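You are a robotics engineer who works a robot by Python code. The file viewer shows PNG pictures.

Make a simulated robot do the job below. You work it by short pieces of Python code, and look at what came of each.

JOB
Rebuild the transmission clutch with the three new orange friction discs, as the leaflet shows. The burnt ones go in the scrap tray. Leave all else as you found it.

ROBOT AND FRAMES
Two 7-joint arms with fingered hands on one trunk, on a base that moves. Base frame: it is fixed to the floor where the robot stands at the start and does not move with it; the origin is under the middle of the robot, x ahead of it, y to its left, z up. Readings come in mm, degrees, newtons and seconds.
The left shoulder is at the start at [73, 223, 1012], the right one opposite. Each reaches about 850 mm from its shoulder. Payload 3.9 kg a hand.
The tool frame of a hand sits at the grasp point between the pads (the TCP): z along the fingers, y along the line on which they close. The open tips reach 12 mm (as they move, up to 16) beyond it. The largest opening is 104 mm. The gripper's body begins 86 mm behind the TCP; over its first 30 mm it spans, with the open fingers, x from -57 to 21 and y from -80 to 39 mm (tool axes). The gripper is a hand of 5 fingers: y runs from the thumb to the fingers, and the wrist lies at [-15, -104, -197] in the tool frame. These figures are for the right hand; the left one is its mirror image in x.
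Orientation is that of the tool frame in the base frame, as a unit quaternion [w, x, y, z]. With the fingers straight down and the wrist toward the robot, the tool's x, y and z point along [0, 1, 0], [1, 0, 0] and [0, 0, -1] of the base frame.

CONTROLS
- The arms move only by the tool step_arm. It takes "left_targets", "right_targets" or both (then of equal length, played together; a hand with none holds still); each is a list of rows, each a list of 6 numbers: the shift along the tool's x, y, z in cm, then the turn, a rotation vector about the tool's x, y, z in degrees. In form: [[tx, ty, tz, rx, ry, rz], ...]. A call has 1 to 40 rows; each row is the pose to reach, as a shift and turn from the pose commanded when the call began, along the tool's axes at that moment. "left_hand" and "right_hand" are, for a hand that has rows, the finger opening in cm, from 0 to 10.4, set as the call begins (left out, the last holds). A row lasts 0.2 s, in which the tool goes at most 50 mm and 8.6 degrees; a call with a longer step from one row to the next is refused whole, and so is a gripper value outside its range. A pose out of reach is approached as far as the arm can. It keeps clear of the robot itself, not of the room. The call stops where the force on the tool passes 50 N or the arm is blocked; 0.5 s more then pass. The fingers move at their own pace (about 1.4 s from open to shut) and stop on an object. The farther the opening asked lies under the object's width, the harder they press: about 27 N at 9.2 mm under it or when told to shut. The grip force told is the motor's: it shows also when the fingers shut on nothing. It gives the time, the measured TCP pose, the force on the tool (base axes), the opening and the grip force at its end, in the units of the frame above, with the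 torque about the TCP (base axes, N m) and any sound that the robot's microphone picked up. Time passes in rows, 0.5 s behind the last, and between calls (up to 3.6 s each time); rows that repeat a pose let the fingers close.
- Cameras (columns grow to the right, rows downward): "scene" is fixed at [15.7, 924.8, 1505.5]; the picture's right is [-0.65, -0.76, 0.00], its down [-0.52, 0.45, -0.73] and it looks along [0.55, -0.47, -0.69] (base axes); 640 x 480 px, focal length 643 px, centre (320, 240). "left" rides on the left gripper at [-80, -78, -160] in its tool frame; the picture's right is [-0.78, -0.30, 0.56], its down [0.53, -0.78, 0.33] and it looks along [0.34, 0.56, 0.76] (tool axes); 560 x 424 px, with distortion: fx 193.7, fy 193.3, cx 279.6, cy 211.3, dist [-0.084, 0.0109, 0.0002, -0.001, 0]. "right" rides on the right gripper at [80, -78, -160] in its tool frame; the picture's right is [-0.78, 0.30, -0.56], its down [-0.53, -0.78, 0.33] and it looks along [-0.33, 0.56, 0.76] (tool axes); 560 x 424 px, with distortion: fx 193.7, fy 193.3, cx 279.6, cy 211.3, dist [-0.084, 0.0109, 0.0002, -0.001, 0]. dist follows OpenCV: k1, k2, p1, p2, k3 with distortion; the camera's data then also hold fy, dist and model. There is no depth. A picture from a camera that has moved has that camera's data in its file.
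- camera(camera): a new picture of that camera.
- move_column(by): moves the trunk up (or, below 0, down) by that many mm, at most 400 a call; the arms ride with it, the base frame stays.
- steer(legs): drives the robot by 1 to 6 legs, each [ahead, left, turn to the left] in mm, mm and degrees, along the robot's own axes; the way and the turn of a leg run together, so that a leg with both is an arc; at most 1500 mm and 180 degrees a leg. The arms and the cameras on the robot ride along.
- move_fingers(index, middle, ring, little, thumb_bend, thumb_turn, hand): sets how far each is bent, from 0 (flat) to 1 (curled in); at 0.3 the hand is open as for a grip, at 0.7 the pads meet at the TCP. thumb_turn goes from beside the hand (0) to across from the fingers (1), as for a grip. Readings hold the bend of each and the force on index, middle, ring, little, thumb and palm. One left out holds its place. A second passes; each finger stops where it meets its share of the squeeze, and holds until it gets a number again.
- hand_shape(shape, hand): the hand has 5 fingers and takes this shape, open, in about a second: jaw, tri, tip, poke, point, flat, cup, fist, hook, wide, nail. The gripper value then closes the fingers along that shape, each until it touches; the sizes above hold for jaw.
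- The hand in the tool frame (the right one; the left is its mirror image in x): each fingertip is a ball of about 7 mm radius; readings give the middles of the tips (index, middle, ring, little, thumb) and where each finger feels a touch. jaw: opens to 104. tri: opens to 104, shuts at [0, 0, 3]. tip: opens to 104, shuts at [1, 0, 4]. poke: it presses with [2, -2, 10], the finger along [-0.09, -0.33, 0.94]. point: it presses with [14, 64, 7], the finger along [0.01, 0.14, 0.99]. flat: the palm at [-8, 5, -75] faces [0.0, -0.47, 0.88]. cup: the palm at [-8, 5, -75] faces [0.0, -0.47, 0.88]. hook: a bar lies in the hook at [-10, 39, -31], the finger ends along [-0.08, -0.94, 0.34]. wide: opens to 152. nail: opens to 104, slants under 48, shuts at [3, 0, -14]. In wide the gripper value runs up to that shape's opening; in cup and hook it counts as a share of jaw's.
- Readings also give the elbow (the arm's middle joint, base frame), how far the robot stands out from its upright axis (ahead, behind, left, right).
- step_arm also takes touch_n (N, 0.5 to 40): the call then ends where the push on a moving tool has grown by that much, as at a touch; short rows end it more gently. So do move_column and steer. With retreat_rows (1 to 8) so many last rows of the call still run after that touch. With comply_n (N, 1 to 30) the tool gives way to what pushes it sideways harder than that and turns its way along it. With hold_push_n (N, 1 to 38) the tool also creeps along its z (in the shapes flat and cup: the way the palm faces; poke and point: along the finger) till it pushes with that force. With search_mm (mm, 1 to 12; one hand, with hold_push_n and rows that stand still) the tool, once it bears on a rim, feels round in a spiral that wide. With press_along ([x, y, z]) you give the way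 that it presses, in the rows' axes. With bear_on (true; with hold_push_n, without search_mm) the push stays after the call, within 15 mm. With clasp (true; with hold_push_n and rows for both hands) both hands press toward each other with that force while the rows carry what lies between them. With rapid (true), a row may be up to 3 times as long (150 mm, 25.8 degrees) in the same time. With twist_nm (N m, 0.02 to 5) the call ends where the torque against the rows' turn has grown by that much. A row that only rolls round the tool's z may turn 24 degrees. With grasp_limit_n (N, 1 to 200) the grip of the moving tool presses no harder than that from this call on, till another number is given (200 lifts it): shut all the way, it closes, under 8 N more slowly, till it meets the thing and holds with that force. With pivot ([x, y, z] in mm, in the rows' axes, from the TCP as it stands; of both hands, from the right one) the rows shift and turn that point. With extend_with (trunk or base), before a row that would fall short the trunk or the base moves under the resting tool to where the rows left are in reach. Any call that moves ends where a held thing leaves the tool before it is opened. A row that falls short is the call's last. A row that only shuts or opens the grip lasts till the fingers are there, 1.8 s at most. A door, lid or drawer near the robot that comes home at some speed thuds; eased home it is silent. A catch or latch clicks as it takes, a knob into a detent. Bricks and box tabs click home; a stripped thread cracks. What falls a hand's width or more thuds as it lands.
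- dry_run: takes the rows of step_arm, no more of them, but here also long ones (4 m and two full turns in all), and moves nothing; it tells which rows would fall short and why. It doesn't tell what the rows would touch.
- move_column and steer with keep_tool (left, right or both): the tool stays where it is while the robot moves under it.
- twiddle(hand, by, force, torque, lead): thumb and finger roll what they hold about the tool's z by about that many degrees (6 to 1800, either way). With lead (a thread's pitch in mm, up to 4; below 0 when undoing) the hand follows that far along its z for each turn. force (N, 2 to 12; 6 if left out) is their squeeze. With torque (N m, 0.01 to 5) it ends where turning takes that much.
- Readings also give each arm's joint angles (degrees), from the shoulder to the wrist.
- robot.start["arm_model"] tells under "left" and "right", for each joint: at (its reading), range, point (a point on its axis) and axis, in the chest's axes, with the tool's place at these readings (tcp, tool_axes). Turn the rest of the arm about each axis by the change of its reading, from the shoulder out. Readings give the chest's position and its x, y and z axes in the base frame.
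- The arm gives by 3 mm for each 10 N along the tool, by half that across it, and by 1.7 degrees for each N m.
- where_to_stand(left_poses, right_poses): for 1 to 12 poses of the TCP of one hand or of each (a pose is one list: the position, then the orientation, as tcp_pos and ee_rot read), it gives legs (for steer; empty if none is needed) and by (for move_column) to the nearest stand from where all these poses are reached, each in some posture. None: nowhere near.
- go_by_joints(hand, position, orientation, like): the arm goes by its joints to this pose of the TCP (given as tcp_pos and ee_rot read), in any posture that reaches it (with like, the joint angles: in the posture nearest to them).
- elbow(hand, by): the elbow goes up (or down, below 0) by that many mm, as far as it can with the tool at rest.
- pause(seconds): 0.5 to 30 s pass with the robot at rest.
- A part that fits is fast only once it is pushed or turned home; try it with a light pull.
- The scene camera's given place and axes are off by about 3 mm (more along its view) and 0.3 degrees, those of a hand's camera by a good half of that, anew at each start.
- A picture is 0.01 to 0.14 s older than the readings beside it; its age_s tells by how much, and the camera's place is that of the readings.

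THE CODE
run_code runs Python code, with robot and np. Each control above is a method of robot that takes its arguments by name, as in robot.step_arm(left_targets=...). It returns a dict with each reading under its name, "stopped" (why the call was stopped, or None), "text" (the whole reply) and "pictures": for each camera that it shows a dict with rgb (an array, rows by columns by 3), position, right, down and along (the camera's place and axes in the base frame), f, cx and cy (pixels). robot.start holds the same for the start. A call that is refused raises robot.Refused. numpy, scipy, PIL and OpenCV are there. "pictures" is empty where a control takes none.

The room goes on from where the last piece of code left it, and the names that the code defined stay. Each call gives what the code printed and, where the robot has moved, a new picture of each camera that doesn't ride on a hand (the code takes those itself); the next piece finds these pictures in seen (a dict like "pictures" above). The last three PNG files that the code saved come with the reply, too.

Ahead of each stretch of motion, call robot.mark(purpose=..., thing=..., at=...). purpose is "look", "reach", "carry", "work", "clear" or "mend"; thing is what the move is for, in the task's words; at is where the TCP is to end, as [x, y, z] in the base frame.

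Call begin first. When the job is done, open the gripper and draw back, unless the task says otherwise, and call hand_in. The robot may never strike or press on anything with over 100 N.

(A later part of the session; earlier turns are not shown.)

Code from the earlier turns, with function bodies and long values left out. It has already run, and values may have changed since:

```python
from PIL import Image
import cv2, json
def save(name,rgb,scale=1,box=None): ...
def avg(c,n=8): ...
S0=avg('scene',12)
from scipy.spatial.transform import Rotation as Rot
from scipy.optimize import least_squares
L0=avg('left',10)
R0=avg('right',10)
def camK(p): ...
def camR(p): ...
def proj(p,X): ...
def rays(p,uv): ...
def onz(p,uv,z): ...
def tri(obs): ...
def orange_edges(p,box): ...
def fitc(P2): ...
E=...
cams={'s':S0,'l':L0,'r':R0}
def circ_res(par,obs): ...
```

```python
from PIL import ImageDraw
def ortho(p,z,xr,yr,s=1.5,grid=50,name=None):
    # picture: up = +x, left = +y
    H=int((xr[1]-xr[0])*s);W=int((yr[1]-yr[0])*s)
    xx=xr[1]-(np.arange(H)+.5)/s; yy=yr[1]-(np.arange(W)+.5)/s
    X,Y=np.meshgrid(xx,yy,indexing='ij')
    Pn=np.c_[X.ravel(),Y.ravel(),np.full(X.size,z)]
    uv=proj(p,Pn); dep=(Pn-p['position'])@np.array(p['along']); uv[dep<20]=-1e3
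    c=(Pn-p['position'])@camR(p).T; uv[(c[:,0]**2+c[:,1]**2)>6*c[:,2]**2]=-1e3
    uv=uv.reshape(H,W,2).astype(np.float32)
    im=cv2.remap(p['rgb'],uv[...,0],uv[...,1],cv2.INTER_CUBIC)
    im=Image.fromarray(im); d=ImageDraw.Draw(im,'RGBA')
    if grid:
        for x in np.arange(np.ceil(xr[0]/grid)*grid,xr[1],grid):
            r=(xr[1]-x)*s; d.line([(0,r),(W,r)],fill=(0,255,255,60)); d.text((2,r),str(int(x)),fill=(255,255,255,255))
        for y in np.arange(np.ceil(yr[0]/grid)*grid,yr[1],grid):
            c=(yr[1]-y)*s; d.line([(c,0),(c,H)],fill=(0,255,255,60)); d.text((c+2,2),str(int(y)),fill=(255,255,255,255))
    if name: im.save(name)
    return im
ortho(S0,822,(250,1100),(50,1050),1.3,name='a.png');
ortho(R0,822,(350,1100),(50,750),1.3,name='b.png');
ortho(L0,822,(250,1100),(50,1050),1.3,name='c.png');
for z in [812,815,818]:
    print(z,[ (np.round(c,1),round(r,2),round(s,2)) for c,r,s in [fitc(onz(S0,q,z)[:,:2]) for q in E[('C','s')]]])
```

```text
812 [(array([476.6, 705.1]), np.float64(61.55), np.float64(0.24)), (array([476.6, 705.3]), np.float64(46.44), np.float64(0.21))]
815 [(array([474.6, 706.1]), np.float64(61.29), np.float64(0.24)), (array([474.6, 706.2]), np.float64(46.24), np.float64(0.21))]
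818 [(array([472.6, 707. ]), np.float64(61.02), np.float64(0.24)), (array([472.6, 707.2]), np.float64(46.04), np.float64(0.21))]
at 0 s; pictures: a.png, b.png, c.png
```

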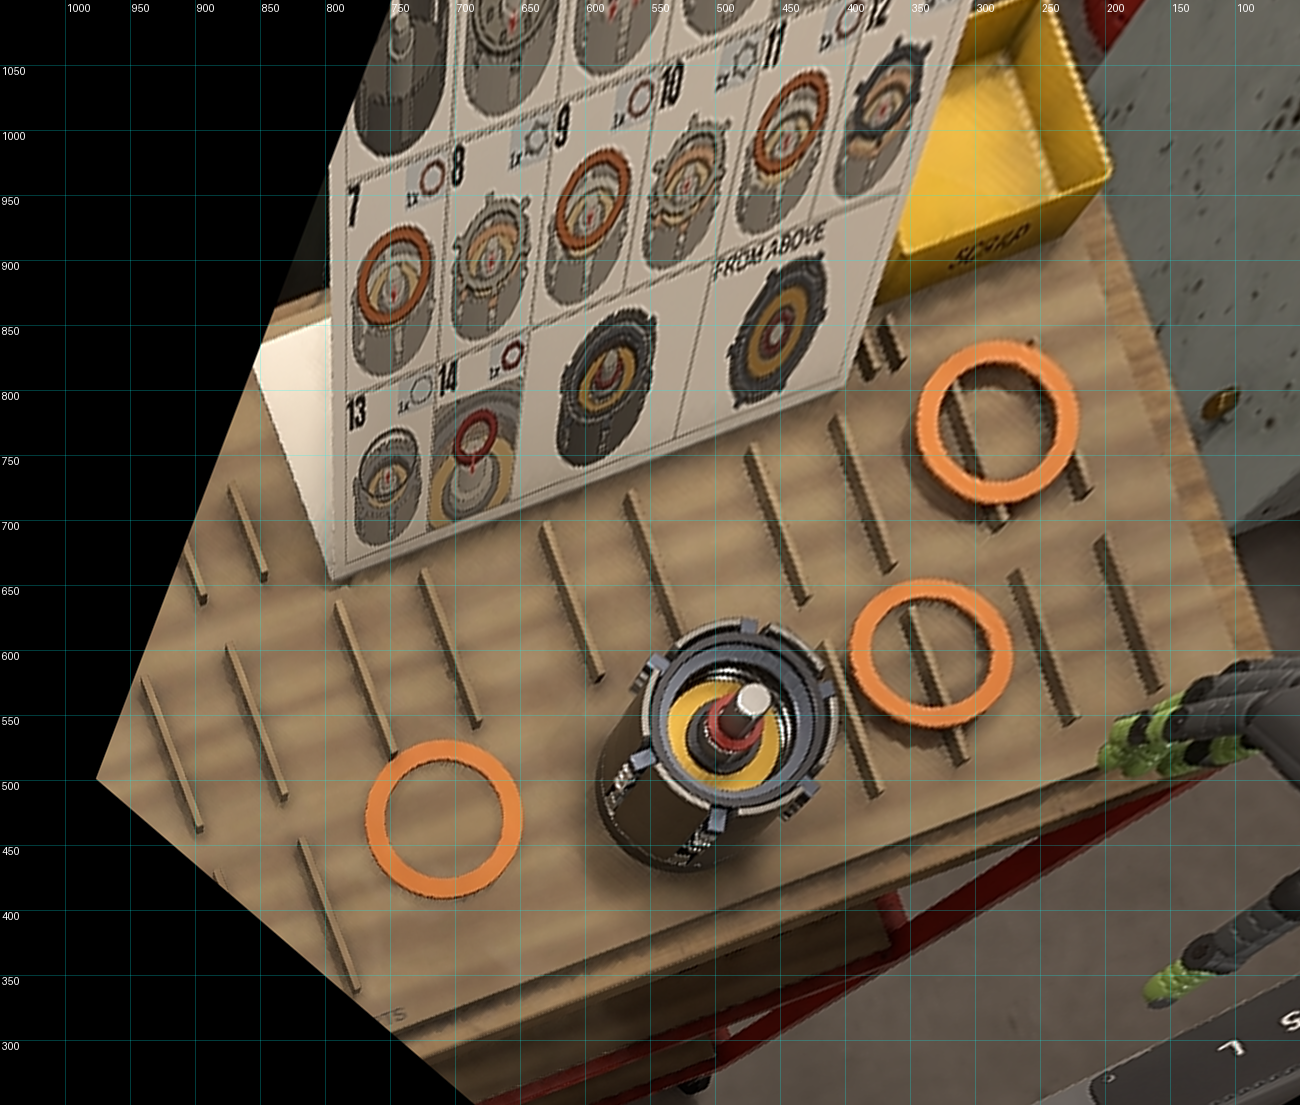

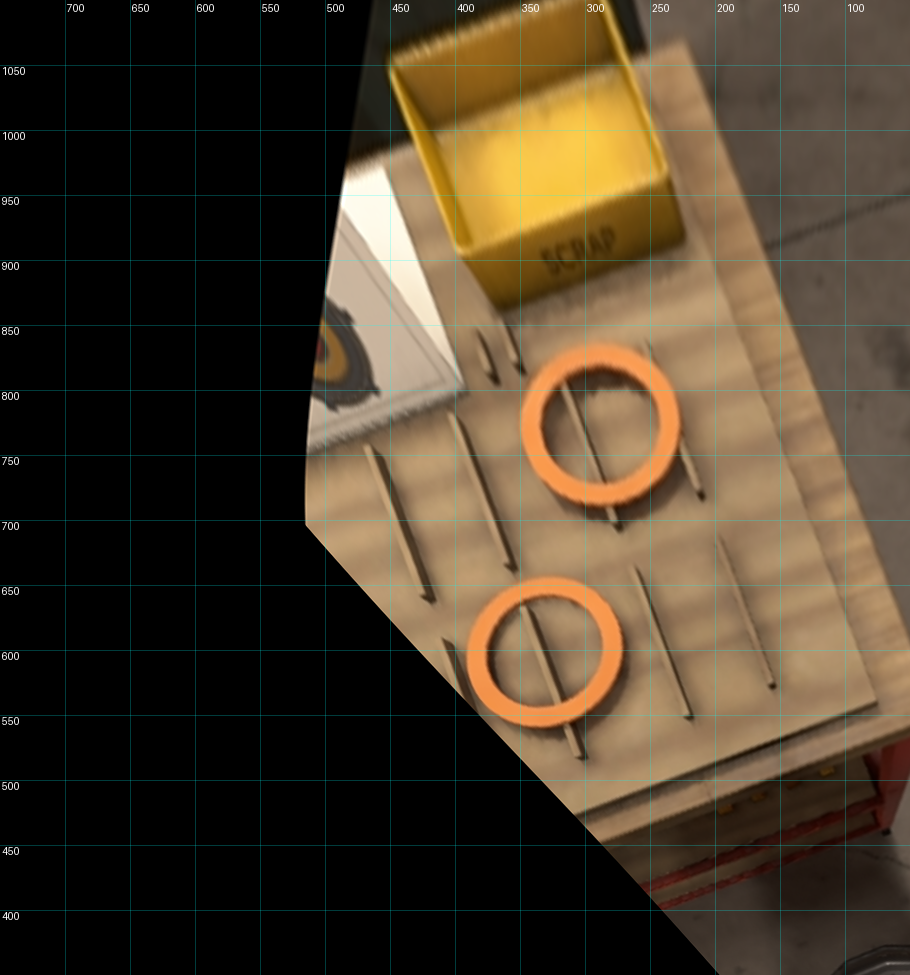

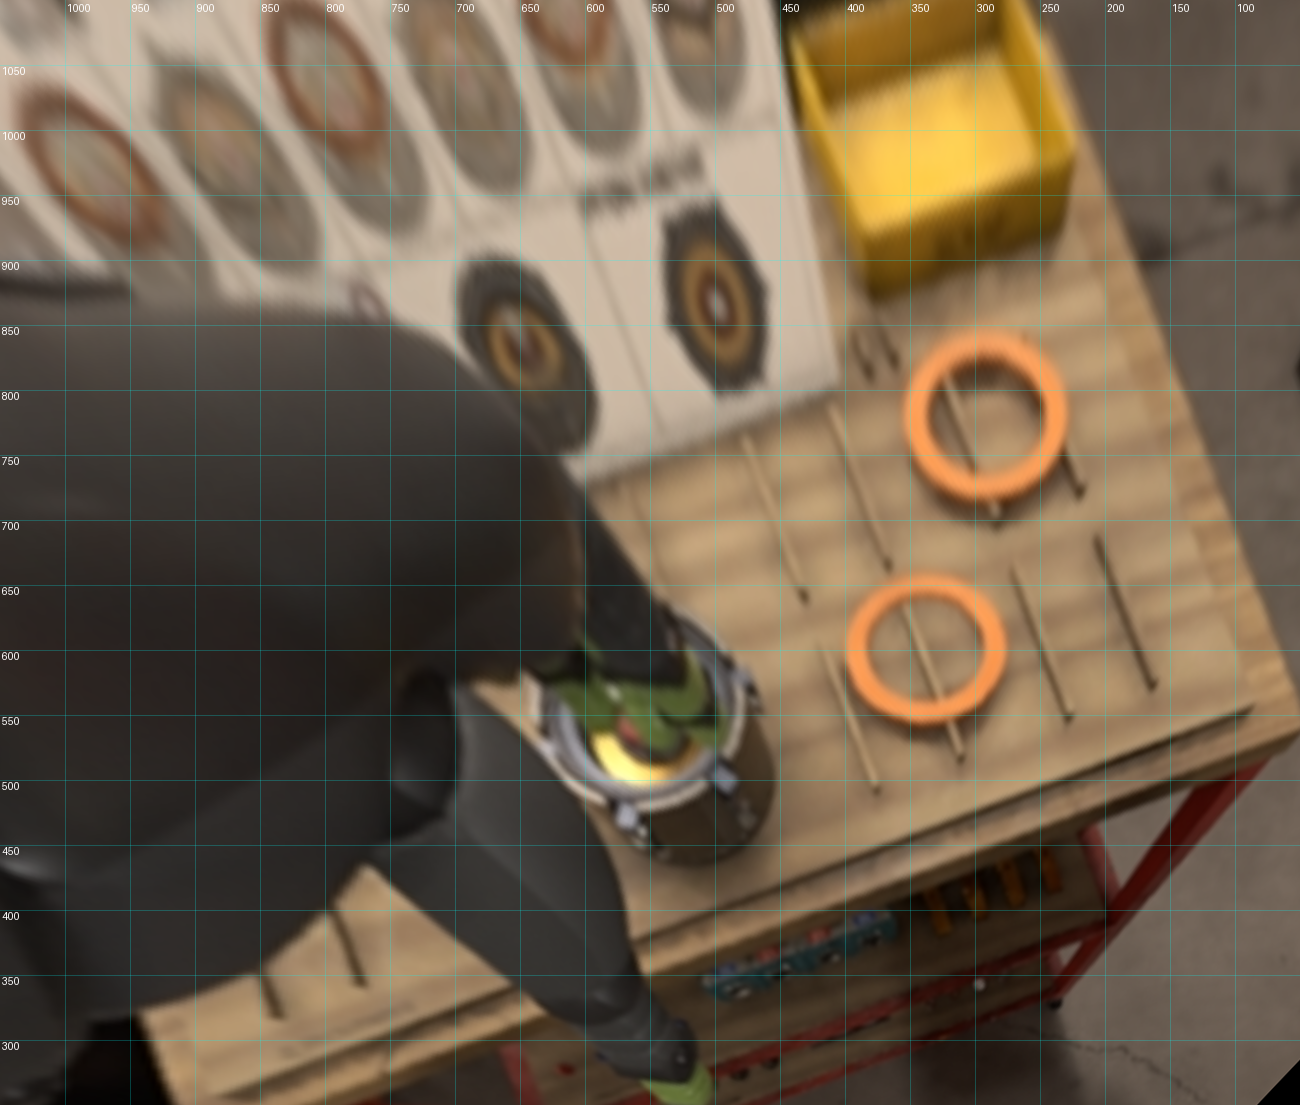

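```python
def crop(p,box,s,name=None,pts=None,curves=None,gamma=1.0,grid=0):
    x0,y0,x1,y1=box
    a=(255*(p['rgb']/255.)**gamma).astype(np.uint8)
    im=Image.fromarray(a).crop(box).resize((int((x1-x0)*s),int((y1-y0)*s)),Image.BICUBIC)
    d=ImageDraw.Draw(im,'RGBA')
    f=lambda uv:[((u-x0+.5)*s,(v-y0+.5)*s) for u,v in uv]
    if grid:
        for u in range(int(np.ceil(x0/grid)*grid),x1,grid):
            c=(u-x0+.5)*s; d.line([(c,0),(c,8)],fill=(0,255,255,255)); d.text((c+2,8),str(u),fill=(0,255,255,255))
        for v in range(int(np.ceil(y0/grid)*grid),y1,grid):
            c=(v-y0+.5)*s; d.line([(0,c),(8,c)],fill=(0,255,255,255)); d.text((10,c-4),str(v),fill=(0,255,255,255))
    for cv,col in (curves or []):
        d.line(f(proj(p,cv)),fill=col,width=1)
    for X,col in (pts or []):
        for u,v in f(proj(p,X)): d.ellipse([u-3,v-3,u+3,v+3],outline=col)
    if name: im.save(name)
    return im
def circle(c,r,z,n=120,a0=0,a1=360):
    a=np.radians(np.linspace(a0,a1,n)); return np.c_[c[0]+r*np.cos(a),c[1]+r*np.sin(a),np.full(n,z)]
crop(S0,(254,212,374,328),10,'a.png',gamma=0.65,grid=10)
crop(L0,(232,175,304,245),14,'b.png',gamma=0.8,grid=10);
```

```text
at 0 s; pictures: a.png, b.png
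```

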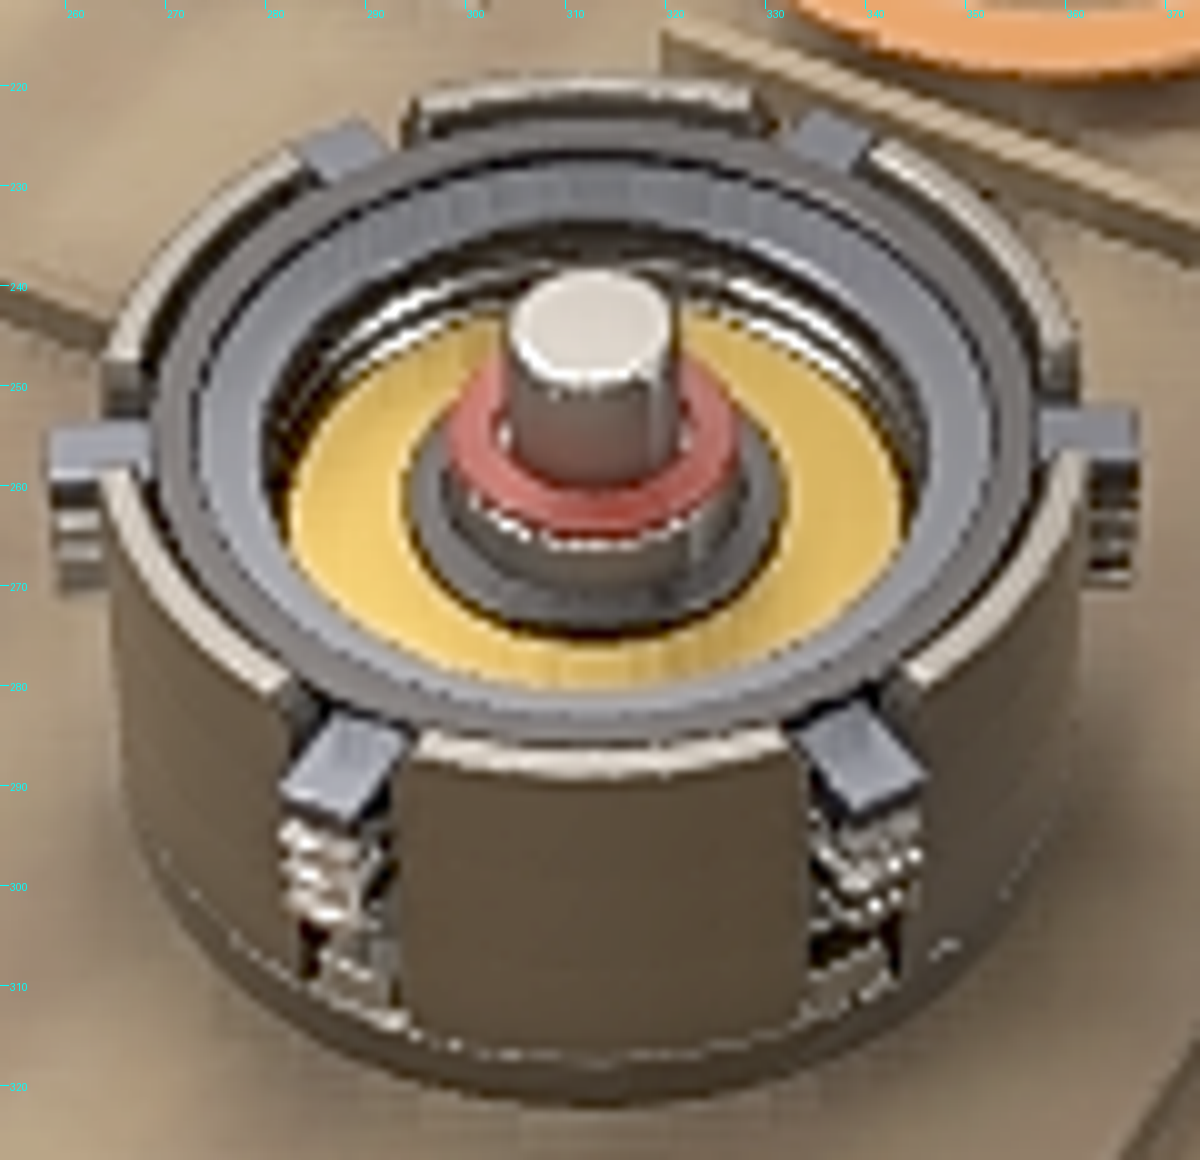

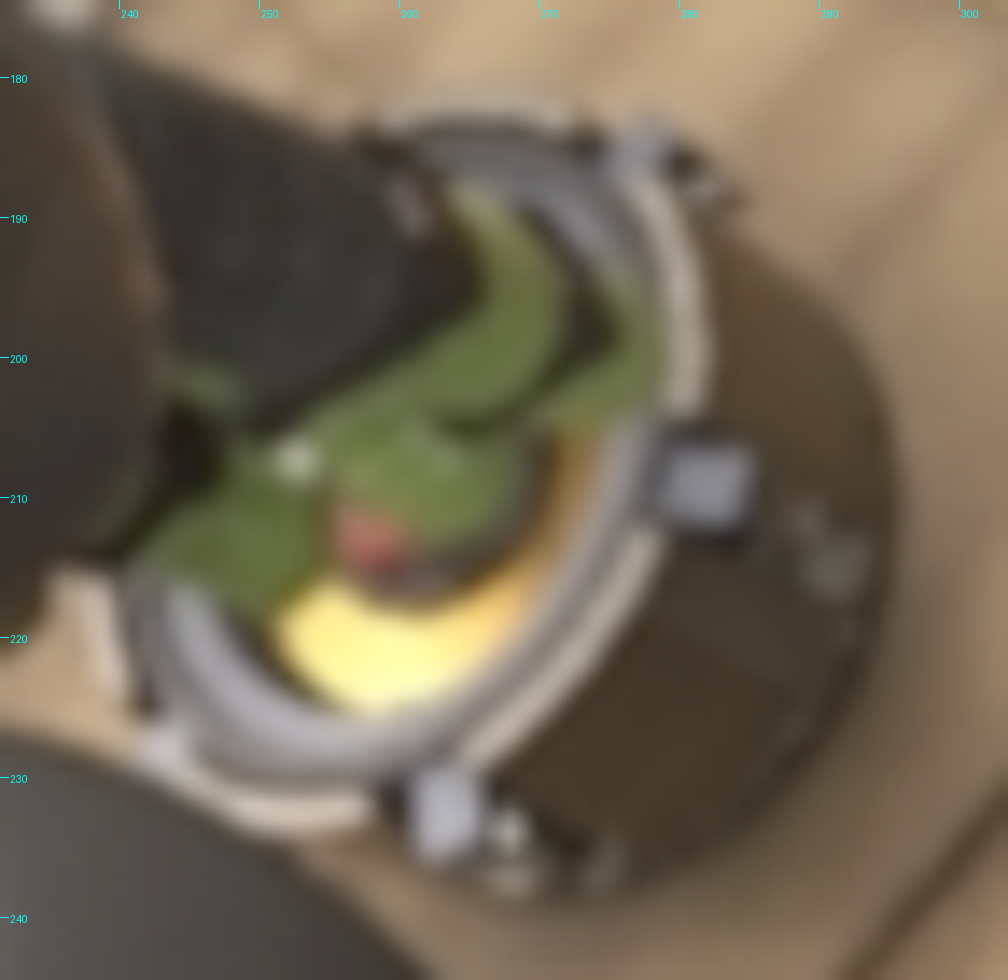

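```python
def cp(pts,o=(254,212),s=10): return (np.array(pts,float)+0)/s-0.5+o
F={'bot':cp([(600,1107),(400,1072),(800,1066),(230,968),(980,955)]),
'top':cp([(600,783),(420,757),(780,753),(270,712),(105,490),(915,698),(1085,465),(600,80),(420,100),(750,96),(290,152),(108,350),(880,143),(1075,335)]),
'topin':cp([(600,748),(420,730),(780,726),(285,685),(128,478),(905,672),(1063,455),(600,100),(440,112),(740,110),(305,165),(140,350),(868,158),(1045,335)]),
'so':cp([(152,420),(1035,420),(600,117),(300,205),(890,198),(280,660),(910,655)]),
'si':cp([(198,420),(992,420),(600,150),(600,722),(330,220),(860,215)]),
'pi':cp([(262,440),(930,440),(600,220),(600,688),(400,262),(800,262),(400,640),(800,638)]),
'gold':cp([(287,515),(903,510),(400,355),(790,352)]),
'sr':cp([(403,495),(790,495),(600,622)]),
'red':cp([(447,425),(742,425),(595,525),(500,350),(685,345)]),
'shaft':cp([(508,322),(675,322),(592,267),(592,380)])}
def res(x,zb):
    c=x[:2]; out=[]
    out.append(np.linalg.norm(onz(S0,F['bot'],zb)[:,:2]-c,axis=1)-x[2])
    out.append(np.linalg.norm(onz(S0,F['top'],x[3])[:,:2]-c,axis=1)-x[2])
    return np.concatenate(out)
for zb in (812,814,816):
    s=least_squares(res,[495,528,67,870],args=(zb,)); print(zb,s.x.round(1),np.std(s.fun))
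s=least_squares(res,[495,528,67,870],args=(814,)); C=s.x[:2]
for k in F:
    s=least_squares(lambda x:np.linalg.norm(onz(S0,F[k],x[1])[:,:2]-C,axis=1)-x[0],[40,860]); print(k,s.x.round(1),np.std(s.fun).round(2))
# tabs
tabs=cp([(48,428),(52,478),(280,785),(355,815),(862,812),(930,775),(1140,410),(1140,455),(825,110),(875,130),(350,120),(297,143)])
for z in (866,868,870):
    X=onz(S0,tabs,z)[:,:2]-C
    print(z,np.linalg.norm(X,axis=1).round(1),np.degrees(np.arctan2(X[:,1],X[:,0])).round(1))
sl=cp([(108,360),(102,480),(272,712),(405,755),(792,750),(915,698),(1087,460),(1075,340)])
X=onz(S0,sl,874)[:,:2]-C
print(np.linalg.norm(X,axis=1).round(1),np.degrees(np.arctan2(X[:,1],X[:,0])).round(1))
lt=cp([(707,485),(445,812)],(232,175),14)
print(tri([(S0,cp([(1092,432)])[0]),(L0,lt[0])]),tri([(S0,cp([(865,755)])[0]),(L0,lt[1])]))
```

```text
812 [504.3 517.9  69.2 877.9] 0.5634716610115184
814 [502.9 519.   69.  879.7] 0.5618466526163841
816 [501.5 520.2  68.8 881.5] 0.5602216442212398
bot [ 67.1 811.1] 0.42
top [ 69.  879.7] 0.55
topin [ 64.8 880.3] 0.61
so [ 61.6 878.3] 0.53
si [ 55.9 877.7] 0.65
pi [ 46.3 873.4] 0.53
gold [ 43.4 858.8] 0.18
sr [ 27.2 865.9] 0.37
red [ 20.1 877.4] 0.38
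shaft [ 11.3 896.6] 0.14
866 [77.8 75.8 70.6 69.9 71.8 71.7 78.6 77.  84.7 84.  83.9 83.2] [  41.6   48.9  103.4  112.8  169.6  178.7 -120.4 -126.9  -64.2  -70.
  -14.7   -8.4]
868 [77.3 75.6 72.  71.5 73.3 73.  78.  76.6 82.6 82.  81.8 81.2] [  43.    50.4  104.4  113.5  168.8  177.7 -121.8 -128.4  -64.8  -70.7
  -14.1   -7.7]
870 [76.8 75.4 73.4 73.  74.9 74.4 77.5 76.4 80.5 80.  79.8 79.3] [  44.5   51.9  105.3  114.2  168.1  176.8 -123.3 -129.9  -65.4  -71.5
  -13.5   -6.9]
[70.3 68.3 66.6 63.9 64.1 65.3 68.7 70.9] [  36.1   55.9   99.8  116.8  164.1 -179.  -133.9 -114.2]
(array([456.72131527, 468.58517009, 879.41349837]), [array([-0.51, -0.9 ]), array([0.35, 0.52])]) (array([432.56739371, 532.63878886, 879.21215389]), [array([-0.59, -0.94]), array([0.36, 0.52])])
at 0 s; pictures: none, as the robot has not moved
```

```python
for z in (150,220,300):
    print(z, onz(R0,np.array([(0,820),(100,715),(180,670),(240,661),(305,690),(350,740),(364,800)])/2,z)[:,:2].round().tolist())
    print(z, onz(L0,np.array([(1120,462),(1040,460),(960,490),(915,530),(893,600),(920,680),(980,740),(1100,795)])/2,z)[:,:2].round().tolist())
# tray corners (top rim)
sa=lambda p:cp([p],(220,60),5)[0]; rb=lambda p:cp([p],(0,0),5)[0]
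print(tri([(S0,sa((45,28))),(R0,rb((1170,203)))]))
print(tri([(S0,sa((343,115))),(R0,rb((1135,340)))]))
print(tri([(S0,sa((115,317))),(R0,rb((797,155)))]))
print(tri([(S0,sa((343,187))),(R0,rb((1112,383)))]))
print(onz(R0,[rb((882,28))],850))
# rail ends
for a,b in [((1120,510),(800,912)),((1047,618),(560,848)),((943,768),(195,745)),((510,620),(443,398)),((408,737),(178,290)),((717,382),(908,583))]:
    print(tri([(S0,sa(a)),(R0,rb(b))]))
# legs
print(tri([(S0,(439,392)),(R0,(337/2,542/2))]))
print(robot.start['text'])
```

```text
150 [[-4.0, 239.0], [123.0, 225.0], [216.0, 161.0], [261.0, 81.0], [252.0, -54.0], [195.0, -181.0], [104.0, -260.0]]
150 [[186.0, -234.0], [246.0, -145.0], [263.0, 3.0], [234.0, 121.0], [134.0, 237.0], [-9.0, 278.0], [-121.0, 248.0], [-211.0, 153.0]]
220 [[26.0, 228.0], [144.0, 215.0], [231.0, 156.0], [273.0, 81.0], [264.0, -45.0], [211.0, -163.0], [126.0, -236.0]]
220 [[188.0, -197.0], [244.0, -114.0], [260.0, 25.0], [233.0, 135.0], [139.0, 243.0], [6.0, 282.0], [-99.0, 253.0], [-183.0, 165.0]]
300 [[60.0, 215.0], [168.0, 203.0], [247.0, 149.0], [285.0, 81.0], [278.0, -34.0], [229.0, -142.0], [151.0, -209.0]]
300 [[190.0, -154.0], [242.0, -78.0], [257.0, 50.0], [231.0, 151.0], [145.0, 250.0], [23.0, 286.0], [-73.0, 260.0], [-151.0, 178.0]]
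(array([1061.87593435,  275.06246069,  848.39559848]), [array([0.25, 0.96]), array([ 0.46, -0.59])])
(array([927.31056696, 224.13555479, 847.24135386]), [array([0.34, 1.02]), array([ 0.53, -0.72])])
(array([873.25933686, 375.26900609, 844.35759509]), [array([0.31, 0.72]), array([ 0.36, -0.6 ])])
(array([926.6178808 , 226.55683868, 817.45773682]), [array([0.11, 0.25]), array([ 0.14, -0.21])])
[[994.73997325 419.34328798 850.        ]]
(array([573.74389749, 156.53715475, 821.31465058]), [array([-0.32, -0.33]), array([-0.16,  0.42])])
(array([549.65219837, 221.2579738 , 820.63906984]), [array([-0.39, -0.38]), array([-0.2 ,  0.53])])
(array([519.1918549 , 305.06528201, 820.98109214]), [array([-0.66, -0.6 ]), array([-0.37,  0.94])])
(array([667.67084875, 360.54423189, 819.7884743 ]), [array([0.1, 0.1]), array([ 0.1 , -0.16])])
(array([643.47262273, 425.7505595 , 819.61765967]), [array([ 0.02, -0.01]), array([ 0.06, -0.03])])
(array([721.99574131, 211.69704716, 822.17428488]), [array([0.19, 0.26]), array([ 0.16, -0.3 ])])
(array([ 5.49131272e+02,  3.59648774e+01, -3.03015270e-01]), [array([0.79, 0.33]), array([ 0.07, -0.46])])
clock: 0.0
left_tcp_pos: [293.0, 413.2, 1050.5]
left_ee_rot: [0.001, 0.708, 0.706, -0.001]
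left_contact_force: [-0.1, -0.9, -0.2]
left_moment: [0.01, 0.02, -0.01]
left_grip_width: 103.8
left_finger_force: 0.1
left_shape: jaw
left_bend: [0.3, 0.3, 0.3, 0.3, 0.3, 0.97]
left_finger forces: [0.0, 0.0, 0.0, 0.1, 0.0, 0.0]
left_fingertips: [[-6.0, 58.3, 2.5], [10.5, 58.8, 3.7], [28.3, 60.6, 0.9], [43.1, 57.0, -19.1], [0.2, -58.8, 2.7]]
left_joint angles: [-0.8, 84.0, 78.7, 124.3, 103.4, -115.2, 31.6]
left_elbow: [73.2, 550.5, 997.5]
right_tcp_pos: [499.9, 1.7, 995.8]
right_ee_rot: [0.001, 0.707, 0.707, -0.001]
right_contact_force: [0.4, -0.2, 0.3]
right_moment: [0.0, 0.0, -0.02]
right_grip_width: 103.8
right_finger_force: 0.1
right_shape: jaw
right_bend: [0.3, 0.3, 0.3, 0.3, 0.3, 0.97]
right_finger forces: [0.1, 0.0, 0.0, 0.0, 0.0, 0.0]
right_fingertips: [[5.9, 57.2, 3.1], [-10.7, 58.9, 3.7], [-28.3, 59.6, -0.3], [-42.2, 56.9, -18.9], [0.1, -59.1, 2.6]]
right_joint angles: [110.0, 14.7, -64.3, 103.2, -115.8, 111.5, -103.1]
right_elbow: [393.5, -290.2, 1062.9]
trunk travel left (down, up): [-142.0, 250.0]
robot x, y, heading: [2.9, 1.4, -0.1]
stands out: [576.0, 435.0, 618.0, 353.0]
chest position: [35.3, 2.2, 1020.4]
chest axes: [[0.9753, -0.0004, -0.2207], [0.0, 1.0, -0.0019], [0.2207, 0.0019, 0.9753]]
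at 0 s; pictures: none, as the robot has not moved
```

```python
ortho(L0,0,(-700,900),(-400,1700),0.55,grid=100,name='a.png');
TH=np.radians(21.0); U=np.array([np.cos(TH),np.sin(TH),0]); V=np.array([-np.sin(TH),np.cos(TH),0]); Z=np.array([0,0,1.])
def T(u,v,z): return u*U+v*V+z*Z
def uv_(X): X=np.array(X,float); return np.stack([X[...,0]*U[0]+X[...,1]*U[1],X[...,0]*V[0]+X[...,1]*V[1]],-1)
def Rdown(az,pitch=0,roll=0):
    a=np.radians(az); y=np.array([np.cos(a),np.sin(a),0]); z=np.array([0,0,-1.]); x=np.cross(y,z)
    R=np.c_[x,y,z]
    return R@Rot.from_euler('xy',[pitch,roll],degrees=True).as_matrix()
def quat(R):
    q=Rot.from_matrix(R).as_quat(); return [float(q[3]),float(q[0]),float(q[1]),float(q[2])]
def Rq(q): return Rot.from_quat([q[1],q[2],q[3],q[0]]).as_matrix()
print(quat(Rdown(0)))
poses=[list(T(655,305,860))+quat(Rdown(51)),list(T(655,305,960))+quat(Rdown(51)),list(T(695,490,820))+quat(Rdown(51)),list(T(821,-8,825))+quat(Rdown(21)),
 list(T(1019,-42,835))+quat(Rdown(10)),list(T(1019,-42,890))+quat(Rdown(10)),list(T(814,308,825))+quat(Rdown(40)),list(T(814,133,825))+quat(Rdown(21)),list(T(655,-24,825))+quat(Rdown(21))]
poses=[[float(v) for v in p] for p in poses]
r=robot.where_to_stand(right_poses=poses); print(r['text'])
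r=robot.where_to_stand(right_poses=poses[:4]+poses[6:]); print(r['text'])
```

```text
[0.0, 0.7071067811865475, 0.7071067811865475, 0.0]
legs: [[150.0, 150.0, 0.0], [0.0, 0.0, 90.0]]
by: -100.0
legs: [[75.0, 375.0, 0.0], [0.0, 0.0, 15.0]]
by: 0.0
at 0 s; pictures: scene, a.png
```

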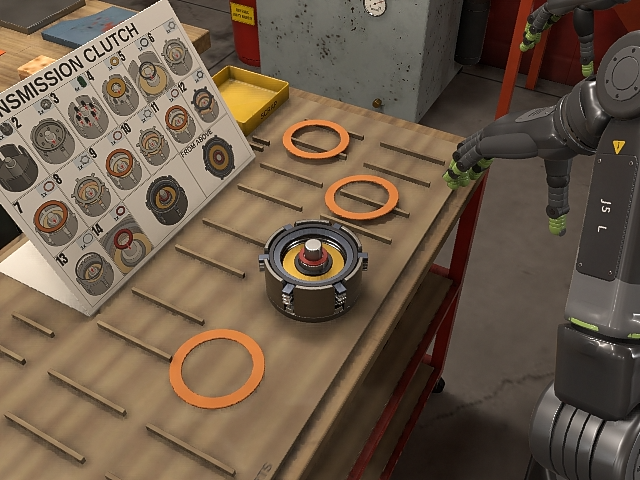

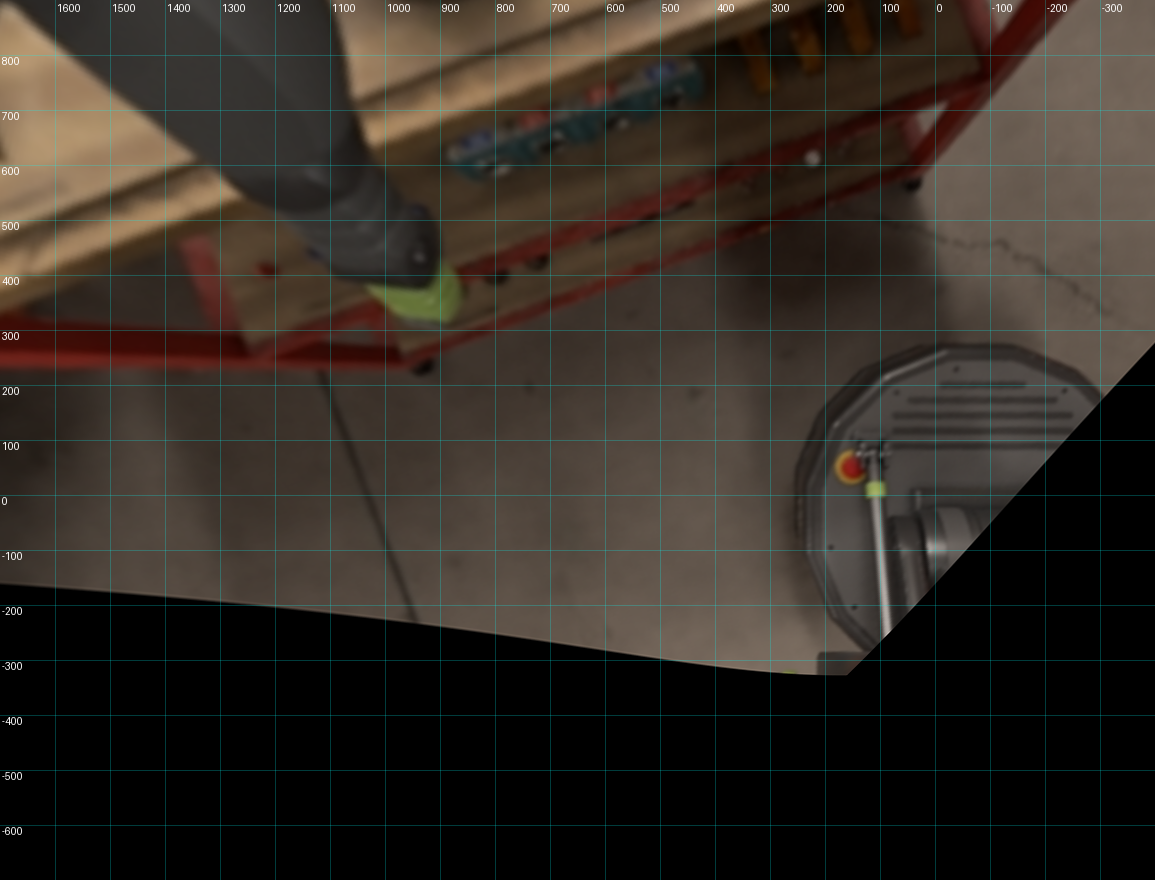

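```python
AM=robot.start['arm_model']
def fk(hand,q,full=False):
    m=AM[hand]; R=np.eye(3); t=np.zeros(3); pts=[]
    for i in range(7):
        a=np.array(m['axis'][i]); a=a/np.linalg.norm(a); p=np.array(m['point'][i])
        pts.append(R@p+t)
        Ri=Rot.from_rotvec(a*np.radians(q[i]-m['at'][i])).as_matrix()
        t=R@(p-Ri@p)+t; R=R@Ri
    X=R@np.array(m['tcp'])+t; Rt=R@np.array(m['tool_axes']).T
    return (X,Rt,pts) if full else (X,Rt)
def ik(hand,X,R,cpos,cR,q0=None):
    m=AM[hand]; lo,hi=np.array(m['range']).T; q0=np.array(q0 if q0 is not None else m['at'],float); q0=np.clip(q0,lo+.5,hi-.5)
    Xc=cR.T@(X-cpos); Rc=cR.T@R
    def f(q):
        x,r=fk(hand,q); return np.r_[x-Xc,200*Rot.from_matrix(r@Rc.T).as_rotvec(),0.01*(q-q0)]
    s=least_squares(f,q0,bounds=(lo,hi),max_nfev=100)
    return s.x,np.linalg.norm(s.fun[:6])
cpos0=np.array(robot.start['chest position'])-[2.9,1.4,0]; cR0=np.array(robot.start['chest axes']).T
def stand(u,v,h,dz=0):
    Rz=Rot.from_euler('z',h,degrees=True).as_matrix(); return T(u,v,dz)+Rz@cpos0,Rz@cR0
tests={'drum30':(T(655,305,860),51),'drum30hi':(T(655,305,960),51),'drum-30':(T(655,305,860),-9),'drumNear':(T(655-47,305-27,870),51),'drumNearhi':(T(655-47,305-27,960),51),'drum90':(T(655,305,860),111),'C':(T(695,490,820),51),'A':(T(821,-8,825),21),'B':(T(679,96,825),21),
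'tray':(T(1019,-42,835),-24),'trayN':(T(965,-42,835),21),'p1':(T(814,308,825),51),'p2':(T(814,133,825),51),'p3':(T(655,-24,825),51),'p4':(T(814,478,825),51)}
for st in [(215,370,21),(215,300,21),(215,300,35),(215,230,45)]:
    cp_,cR=stand(*st); print(st)
    for k,(X,az) in tests.items():
        q,e=ik('right',X,Rdown(az),cp_,cR); print('  ',k,q.round(),round(e,1))
```

```text
(215, 370, 21)
   drum30 [  90.   39.  -67.  130. -119.   87. -125.] 0.0
   drum30hi [  99.   34.  -55.  123. -106.   99. -128.] 0.0
   drum-30 [ 108.   22.  -86.  122. -113.  115.  -56.] 0.0
   drumNear [  90.   45.  -63.  140. -114.   90. -122.] 0.0
   drumNearhi [  98.   39.  -50.  133. -100.  102. -123.] 0.0
   drum90 [ 136.   39. -122.  127.  -90.   32. -172.] 64.7
   C [  93.    7.  -80.  102. -130.   83. -118.] 0.0
   A [  87.   64.  -66.   93. -114.   66. -151.] 0.0
   B [  89.   73.  -73.  131. -122.   76. -120.] 0.0
   tray [ 103.   14.  -83.    7. -123.   59. -136.] 21.3
   trayN [ 107.   40.  -98.   45.  -90.   51. -172.] 10.3
   p1 [  89.   31.  -70.   95. -120.   72. -149.] 0.0
   p2 [  83.   52.  -60.   96. -107.   68. -171.] 0.0
   p3 [  20.  107.  -17.  123.  -90.   36. -172.] 29.8
   p4 [  94.    4.  -76.   76. -125.   72. -139.] 0.0
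(215, 300, 21)
   drum30 [  93.   26.  -71.  124. -123.   90. -119.] 0.0
   drum30hi [ 102.   22.  -60.  118. -111.   99. -122.] 0.0
   drum-30 [ 110.    9.  -88.  112. -111.  115.  -53.] 0.0
   drumNear [  93.   30.  -68.  134. -119.   95. -113.] 0.0
   drumNearhi [ 102.   25.  -57.  128. -106.  104. -115.] 0.0
   drum90 [ 118.   33.  -99.  119.  -90.   47. -172.] 48.2
   C [  95.   -5.  -81.   89. -131.   82. -117.] 0.0
   A [  88.   58.  -68.   98. -120.   71. -140.] 0.0
   B [  88.   59.  -71.  133. -126.   87. -110.] 0.0
   tray [ 104.    8.  -84.    7. -123.   63. -130.] 14.4
   trayN [  94.   34.  -64.   49. -117.   65. -168.] 0.0
   p1 [  92.   20.  -73.   89. -123.   73. -143.] 0.0
   p2 [  86.   44.  -64.   97. -113.   70. -161.] 0.0
   p3 [ 117.   88. -103.  124.  -94.   54. -172.] 1.0
   p4 [  96.   -8.  -77.   63. -126.   70. -139.] 0.0
(215, 300, 35)
   drum30 [  91.   43.  -67.  135. -121.   95. -112.] 0.0
   drum30hi [ 101.   38.  -55.  129. -106.  105. -114.] 0.0
   drum-30 [ 115.   24.  -93.  124. -103.  115.  -42.] 0.0
   drumNear [  87.   43.  -58.  144. -116.  104. -108.] 5.3
   drumNearhi [ 101.   40.  -51.  138.  -99.  109. -107.] 0.0
   drum90 [ 112.   52.  -91.  127.  -90.   57. -172.] 34.6
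   C [  93.   12.  -79.  103. -132.   89. -110.] 0.0
   A [  92.   83.  -76.  109. -115.   65. -135.] 0.0
   B [  93.   84.  -77.  143. -124.   82. -105.] 0.0
   tray [  99.   41.  -75.   42. -133.   77. -119.] 0.0
   trayN [  89.   61.  -63.   67. -113.   66. -161.] 0.0
   p1 [  89.   41.  -70.  104. -123.   76. -136.] 0.0
   p2 [  86.   69.  -68.  110. -109.   64. -154.] 0.0
   p3 [  72.  116.  -67.  133.  -90.   42. -172.] 10.9
   p4 [  94.   13.  -76.   82. -128.   77. -129.] 0.0
(215, 230, 45)
   drum30 [  92.   41.  -68.  135. -123.  101. -102.] 0.0
   drum30hi [ 102.   37.  -57.  129. -108.  110. -105.] 0.0
   drum-30 [117.  23. -96. 120. -98. 115. -34.] 0.0
   drumNear [  90.   40.  -62.  144. -118.  110.  -96.] 3.6
   drumNearhi [ 104.   37.  -54.  138. -101.  115.  -96.] 0.0
   drum90 [ 104.   55.  -82.  125.  -90.   61. -172.] 10.9
   C [  94.   13.  -79.   98. -133.   91. -106.] 0.0
   A [  95.   93.  -81.  119. -119.   69. -124.] 0.0
   B [  56.   78.  -35.  144. -122.   99. -100.] 19.2
   tray [  96.   55.  -73.   60. -134.   86. -109.] 0.0
   trayN [  90.   75.  -70.   82. -114.   65. -147.] 0.0
   p1 [  89.   45.  -71.  107. -126.   79. -127.] 0.0
   p2 [  89.   77.  -73.  118. -113.   65. -142.] 0.0
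   p3 [ 115.  125.  -94.  141.  -97.   63. -168.] 0.0
   p4 [  95.   16.  -76.   80. -130.   79. -124.] 0.0
at 0 s; pictures: none, as the robot has not moved
```

```python
st={}
def show(r,h='right',extra=()):
    global last
    last=r
    keys=['tcp_pos','ee_rot','contact_force','moment','grip_width','finger_force','shape','bend','finger forces','fingertips','joint angles']
    print('stopped:',r['stopped'],'| clock',r.get('clock'))
    for k in keys:
        if h+'_'+k in r: print('  ',k,r[h+'_'+k])
    known=set(robot.start.keys())
    for k in r:
        if k not in known or k in extra: print('  *',k,r[k])
robot.mark(purpose='reach',thing='transmission clutch',at=[455,555,996])
r=robot.steer(legs=[[100,300,30]])
print(r['text'])
```

```text
clock: 2.6
left_tcp_pos: [64.8, 809.9, 1048.1]
left_ee_rot: [0.001, 0.498, 0.867, -0.002]
left_contact_force: [0.3, 0.5, 0.1]
left_moment: [0.01, -0.01, -0.01]
left_grip_width: 103.8
left_finger_force: 0.1
left_shape: jaw
left_bend: [0.3, 0.3, 0.3, 0.3, 0.3, 0.97]
left_finger forces: [0.1, 0.0, 0.1, 0.0, 0.0, 0.0]
left_fingertips: [[-6.0, 58.3, 2.5], [10.5, 58.8, 3.7], [28.3, 60.6, 0.9], [43.1, 57.0, -19.1], [0.2, -58.8, 2.7]]
left_joint angles: [-0.8, 83.9, 78.6, 124.3, 103.4, -115.2, 31.6]
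left_elbow: [-195.7, 818.5, 995.7]
right_tcp_pos: [451.2, 560.3, 996.0]
right_ee_rot: [0.001, 0.498, 0.867, -0.002]
right_contact_force: [0.5, -0.7, 1.2]
right_moment: [-0.03, -0.03, 0.02]
right_grip_width: 103.8
right_finger_force: 0.0
right_shape: jaw
right_bend: [0.3, 0.3, 0.3, 0.3, 0.3, 0.97]
right_finger forces: [0.1, 0.0, 0.1, 0.1, 0.0, 0.0]
right_fingertips: [[5.9, 57.2, 3.1], [-10.7, 58.9, 3.7], [-28.3, 59.6, -0.3], [-42.2, 56.9, -18.9], [0.1, -59.1, 2.6]]
right_joint angles: [110.1, 14.7, -64.3, 103.1, -115.7, 111.5, -103.1]
right_elbow: [505.7, 251.9, 1062.1]
trunk travel left (down, up): [-142.0, 250.0]
robot x, y, heading: [22.1, 304.9, 29.9]
stands out: [576.0, 435.0, 619.0, 352.0]
chest position: [50.9, 326.9, 1021.0]
chest axes: [[0.8433, 0.49, -0.2208], [-0.5029, 0.8643, -0.0026], [0.1896, 0.1132, 0.9753]]
at 3 s; pictures: scene
```

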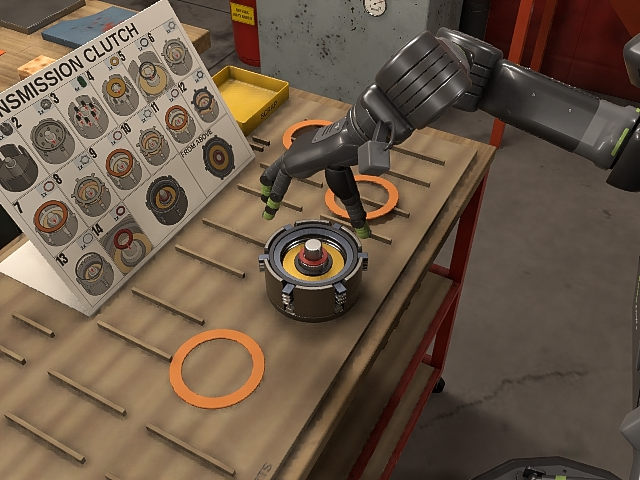

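```python
show(r)
R1=avg('right',8); L1=avg('left',6); S1=avg('scene',6)
crop(R1,(0,0,560,424),2,'a.png',grid=50)
crop(S1,(240,90,420,250),6,'b.png',gamma=0.7,grid=20)
print(proj(R1,[503,519,880]))
```

```text
stopped: None | clock 2.6
   tcp_pos [451.2, 560.3, 996.0]
   ee_rot [0.001, 0.498, 0.867, -0.002]
   contact_force [0.5, -0.7, 1.2]
   moment [-0.03, -0.03, 0.02]
   grip_width 103.8
   finger_force 0.0
   shape jaw
   bend [0.3, 0.3, 0.3, 0.3, 0.3, 0.97]
   finger forces [0.1, 0.0, 0.1, 0.1, 0.0, 0.0]
   fingertips [[5.9, 57.2, 3.1], [-10.7, 58.9, 3.7], [-28.3, 59.6, -0.3], [-42.2, 56.9, -18.9], [0.1, -59.1, 2.6]]
   joint angles [110.1, 14.7, -64.3, 103.1, -115.7, 111.5, -103.1]
[[270.89370756 263.91190268]]
at 3 s; pictures: a.png, b.png
```

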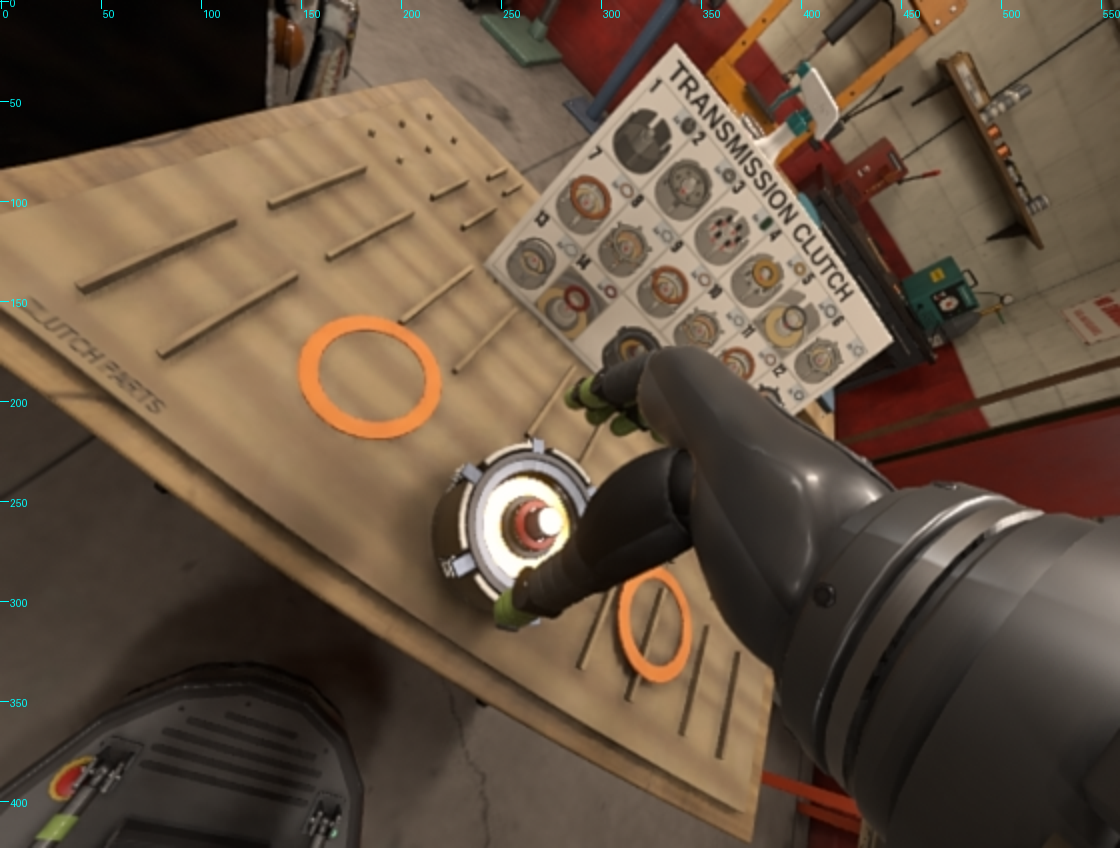

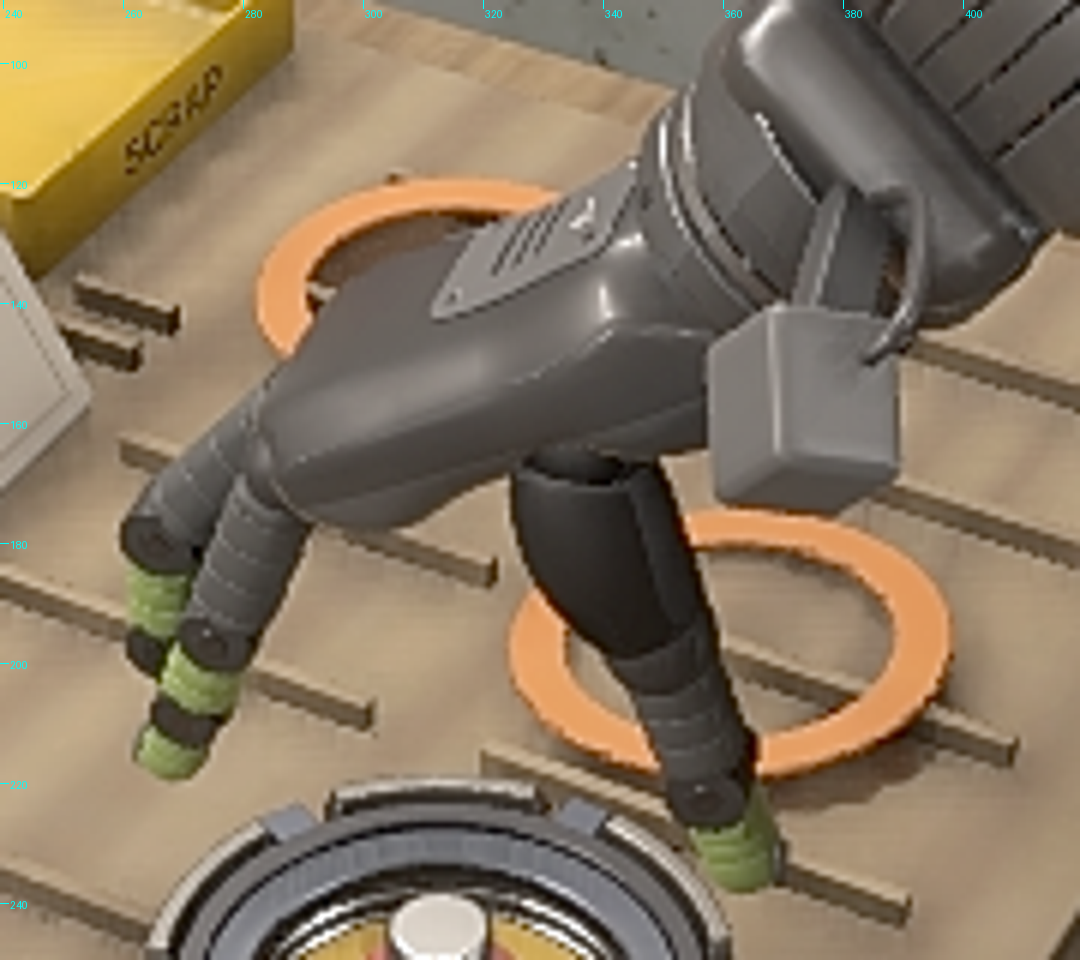

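```python
crop(R1,(208,210,308,320),10,'a.png',grid=10,gamma=1.0)
ortho(R1,874,(410,600),(425,615),6,grid=10,name='b.png');
```

```text
at 3 s; pictures: a.png, b.png
```

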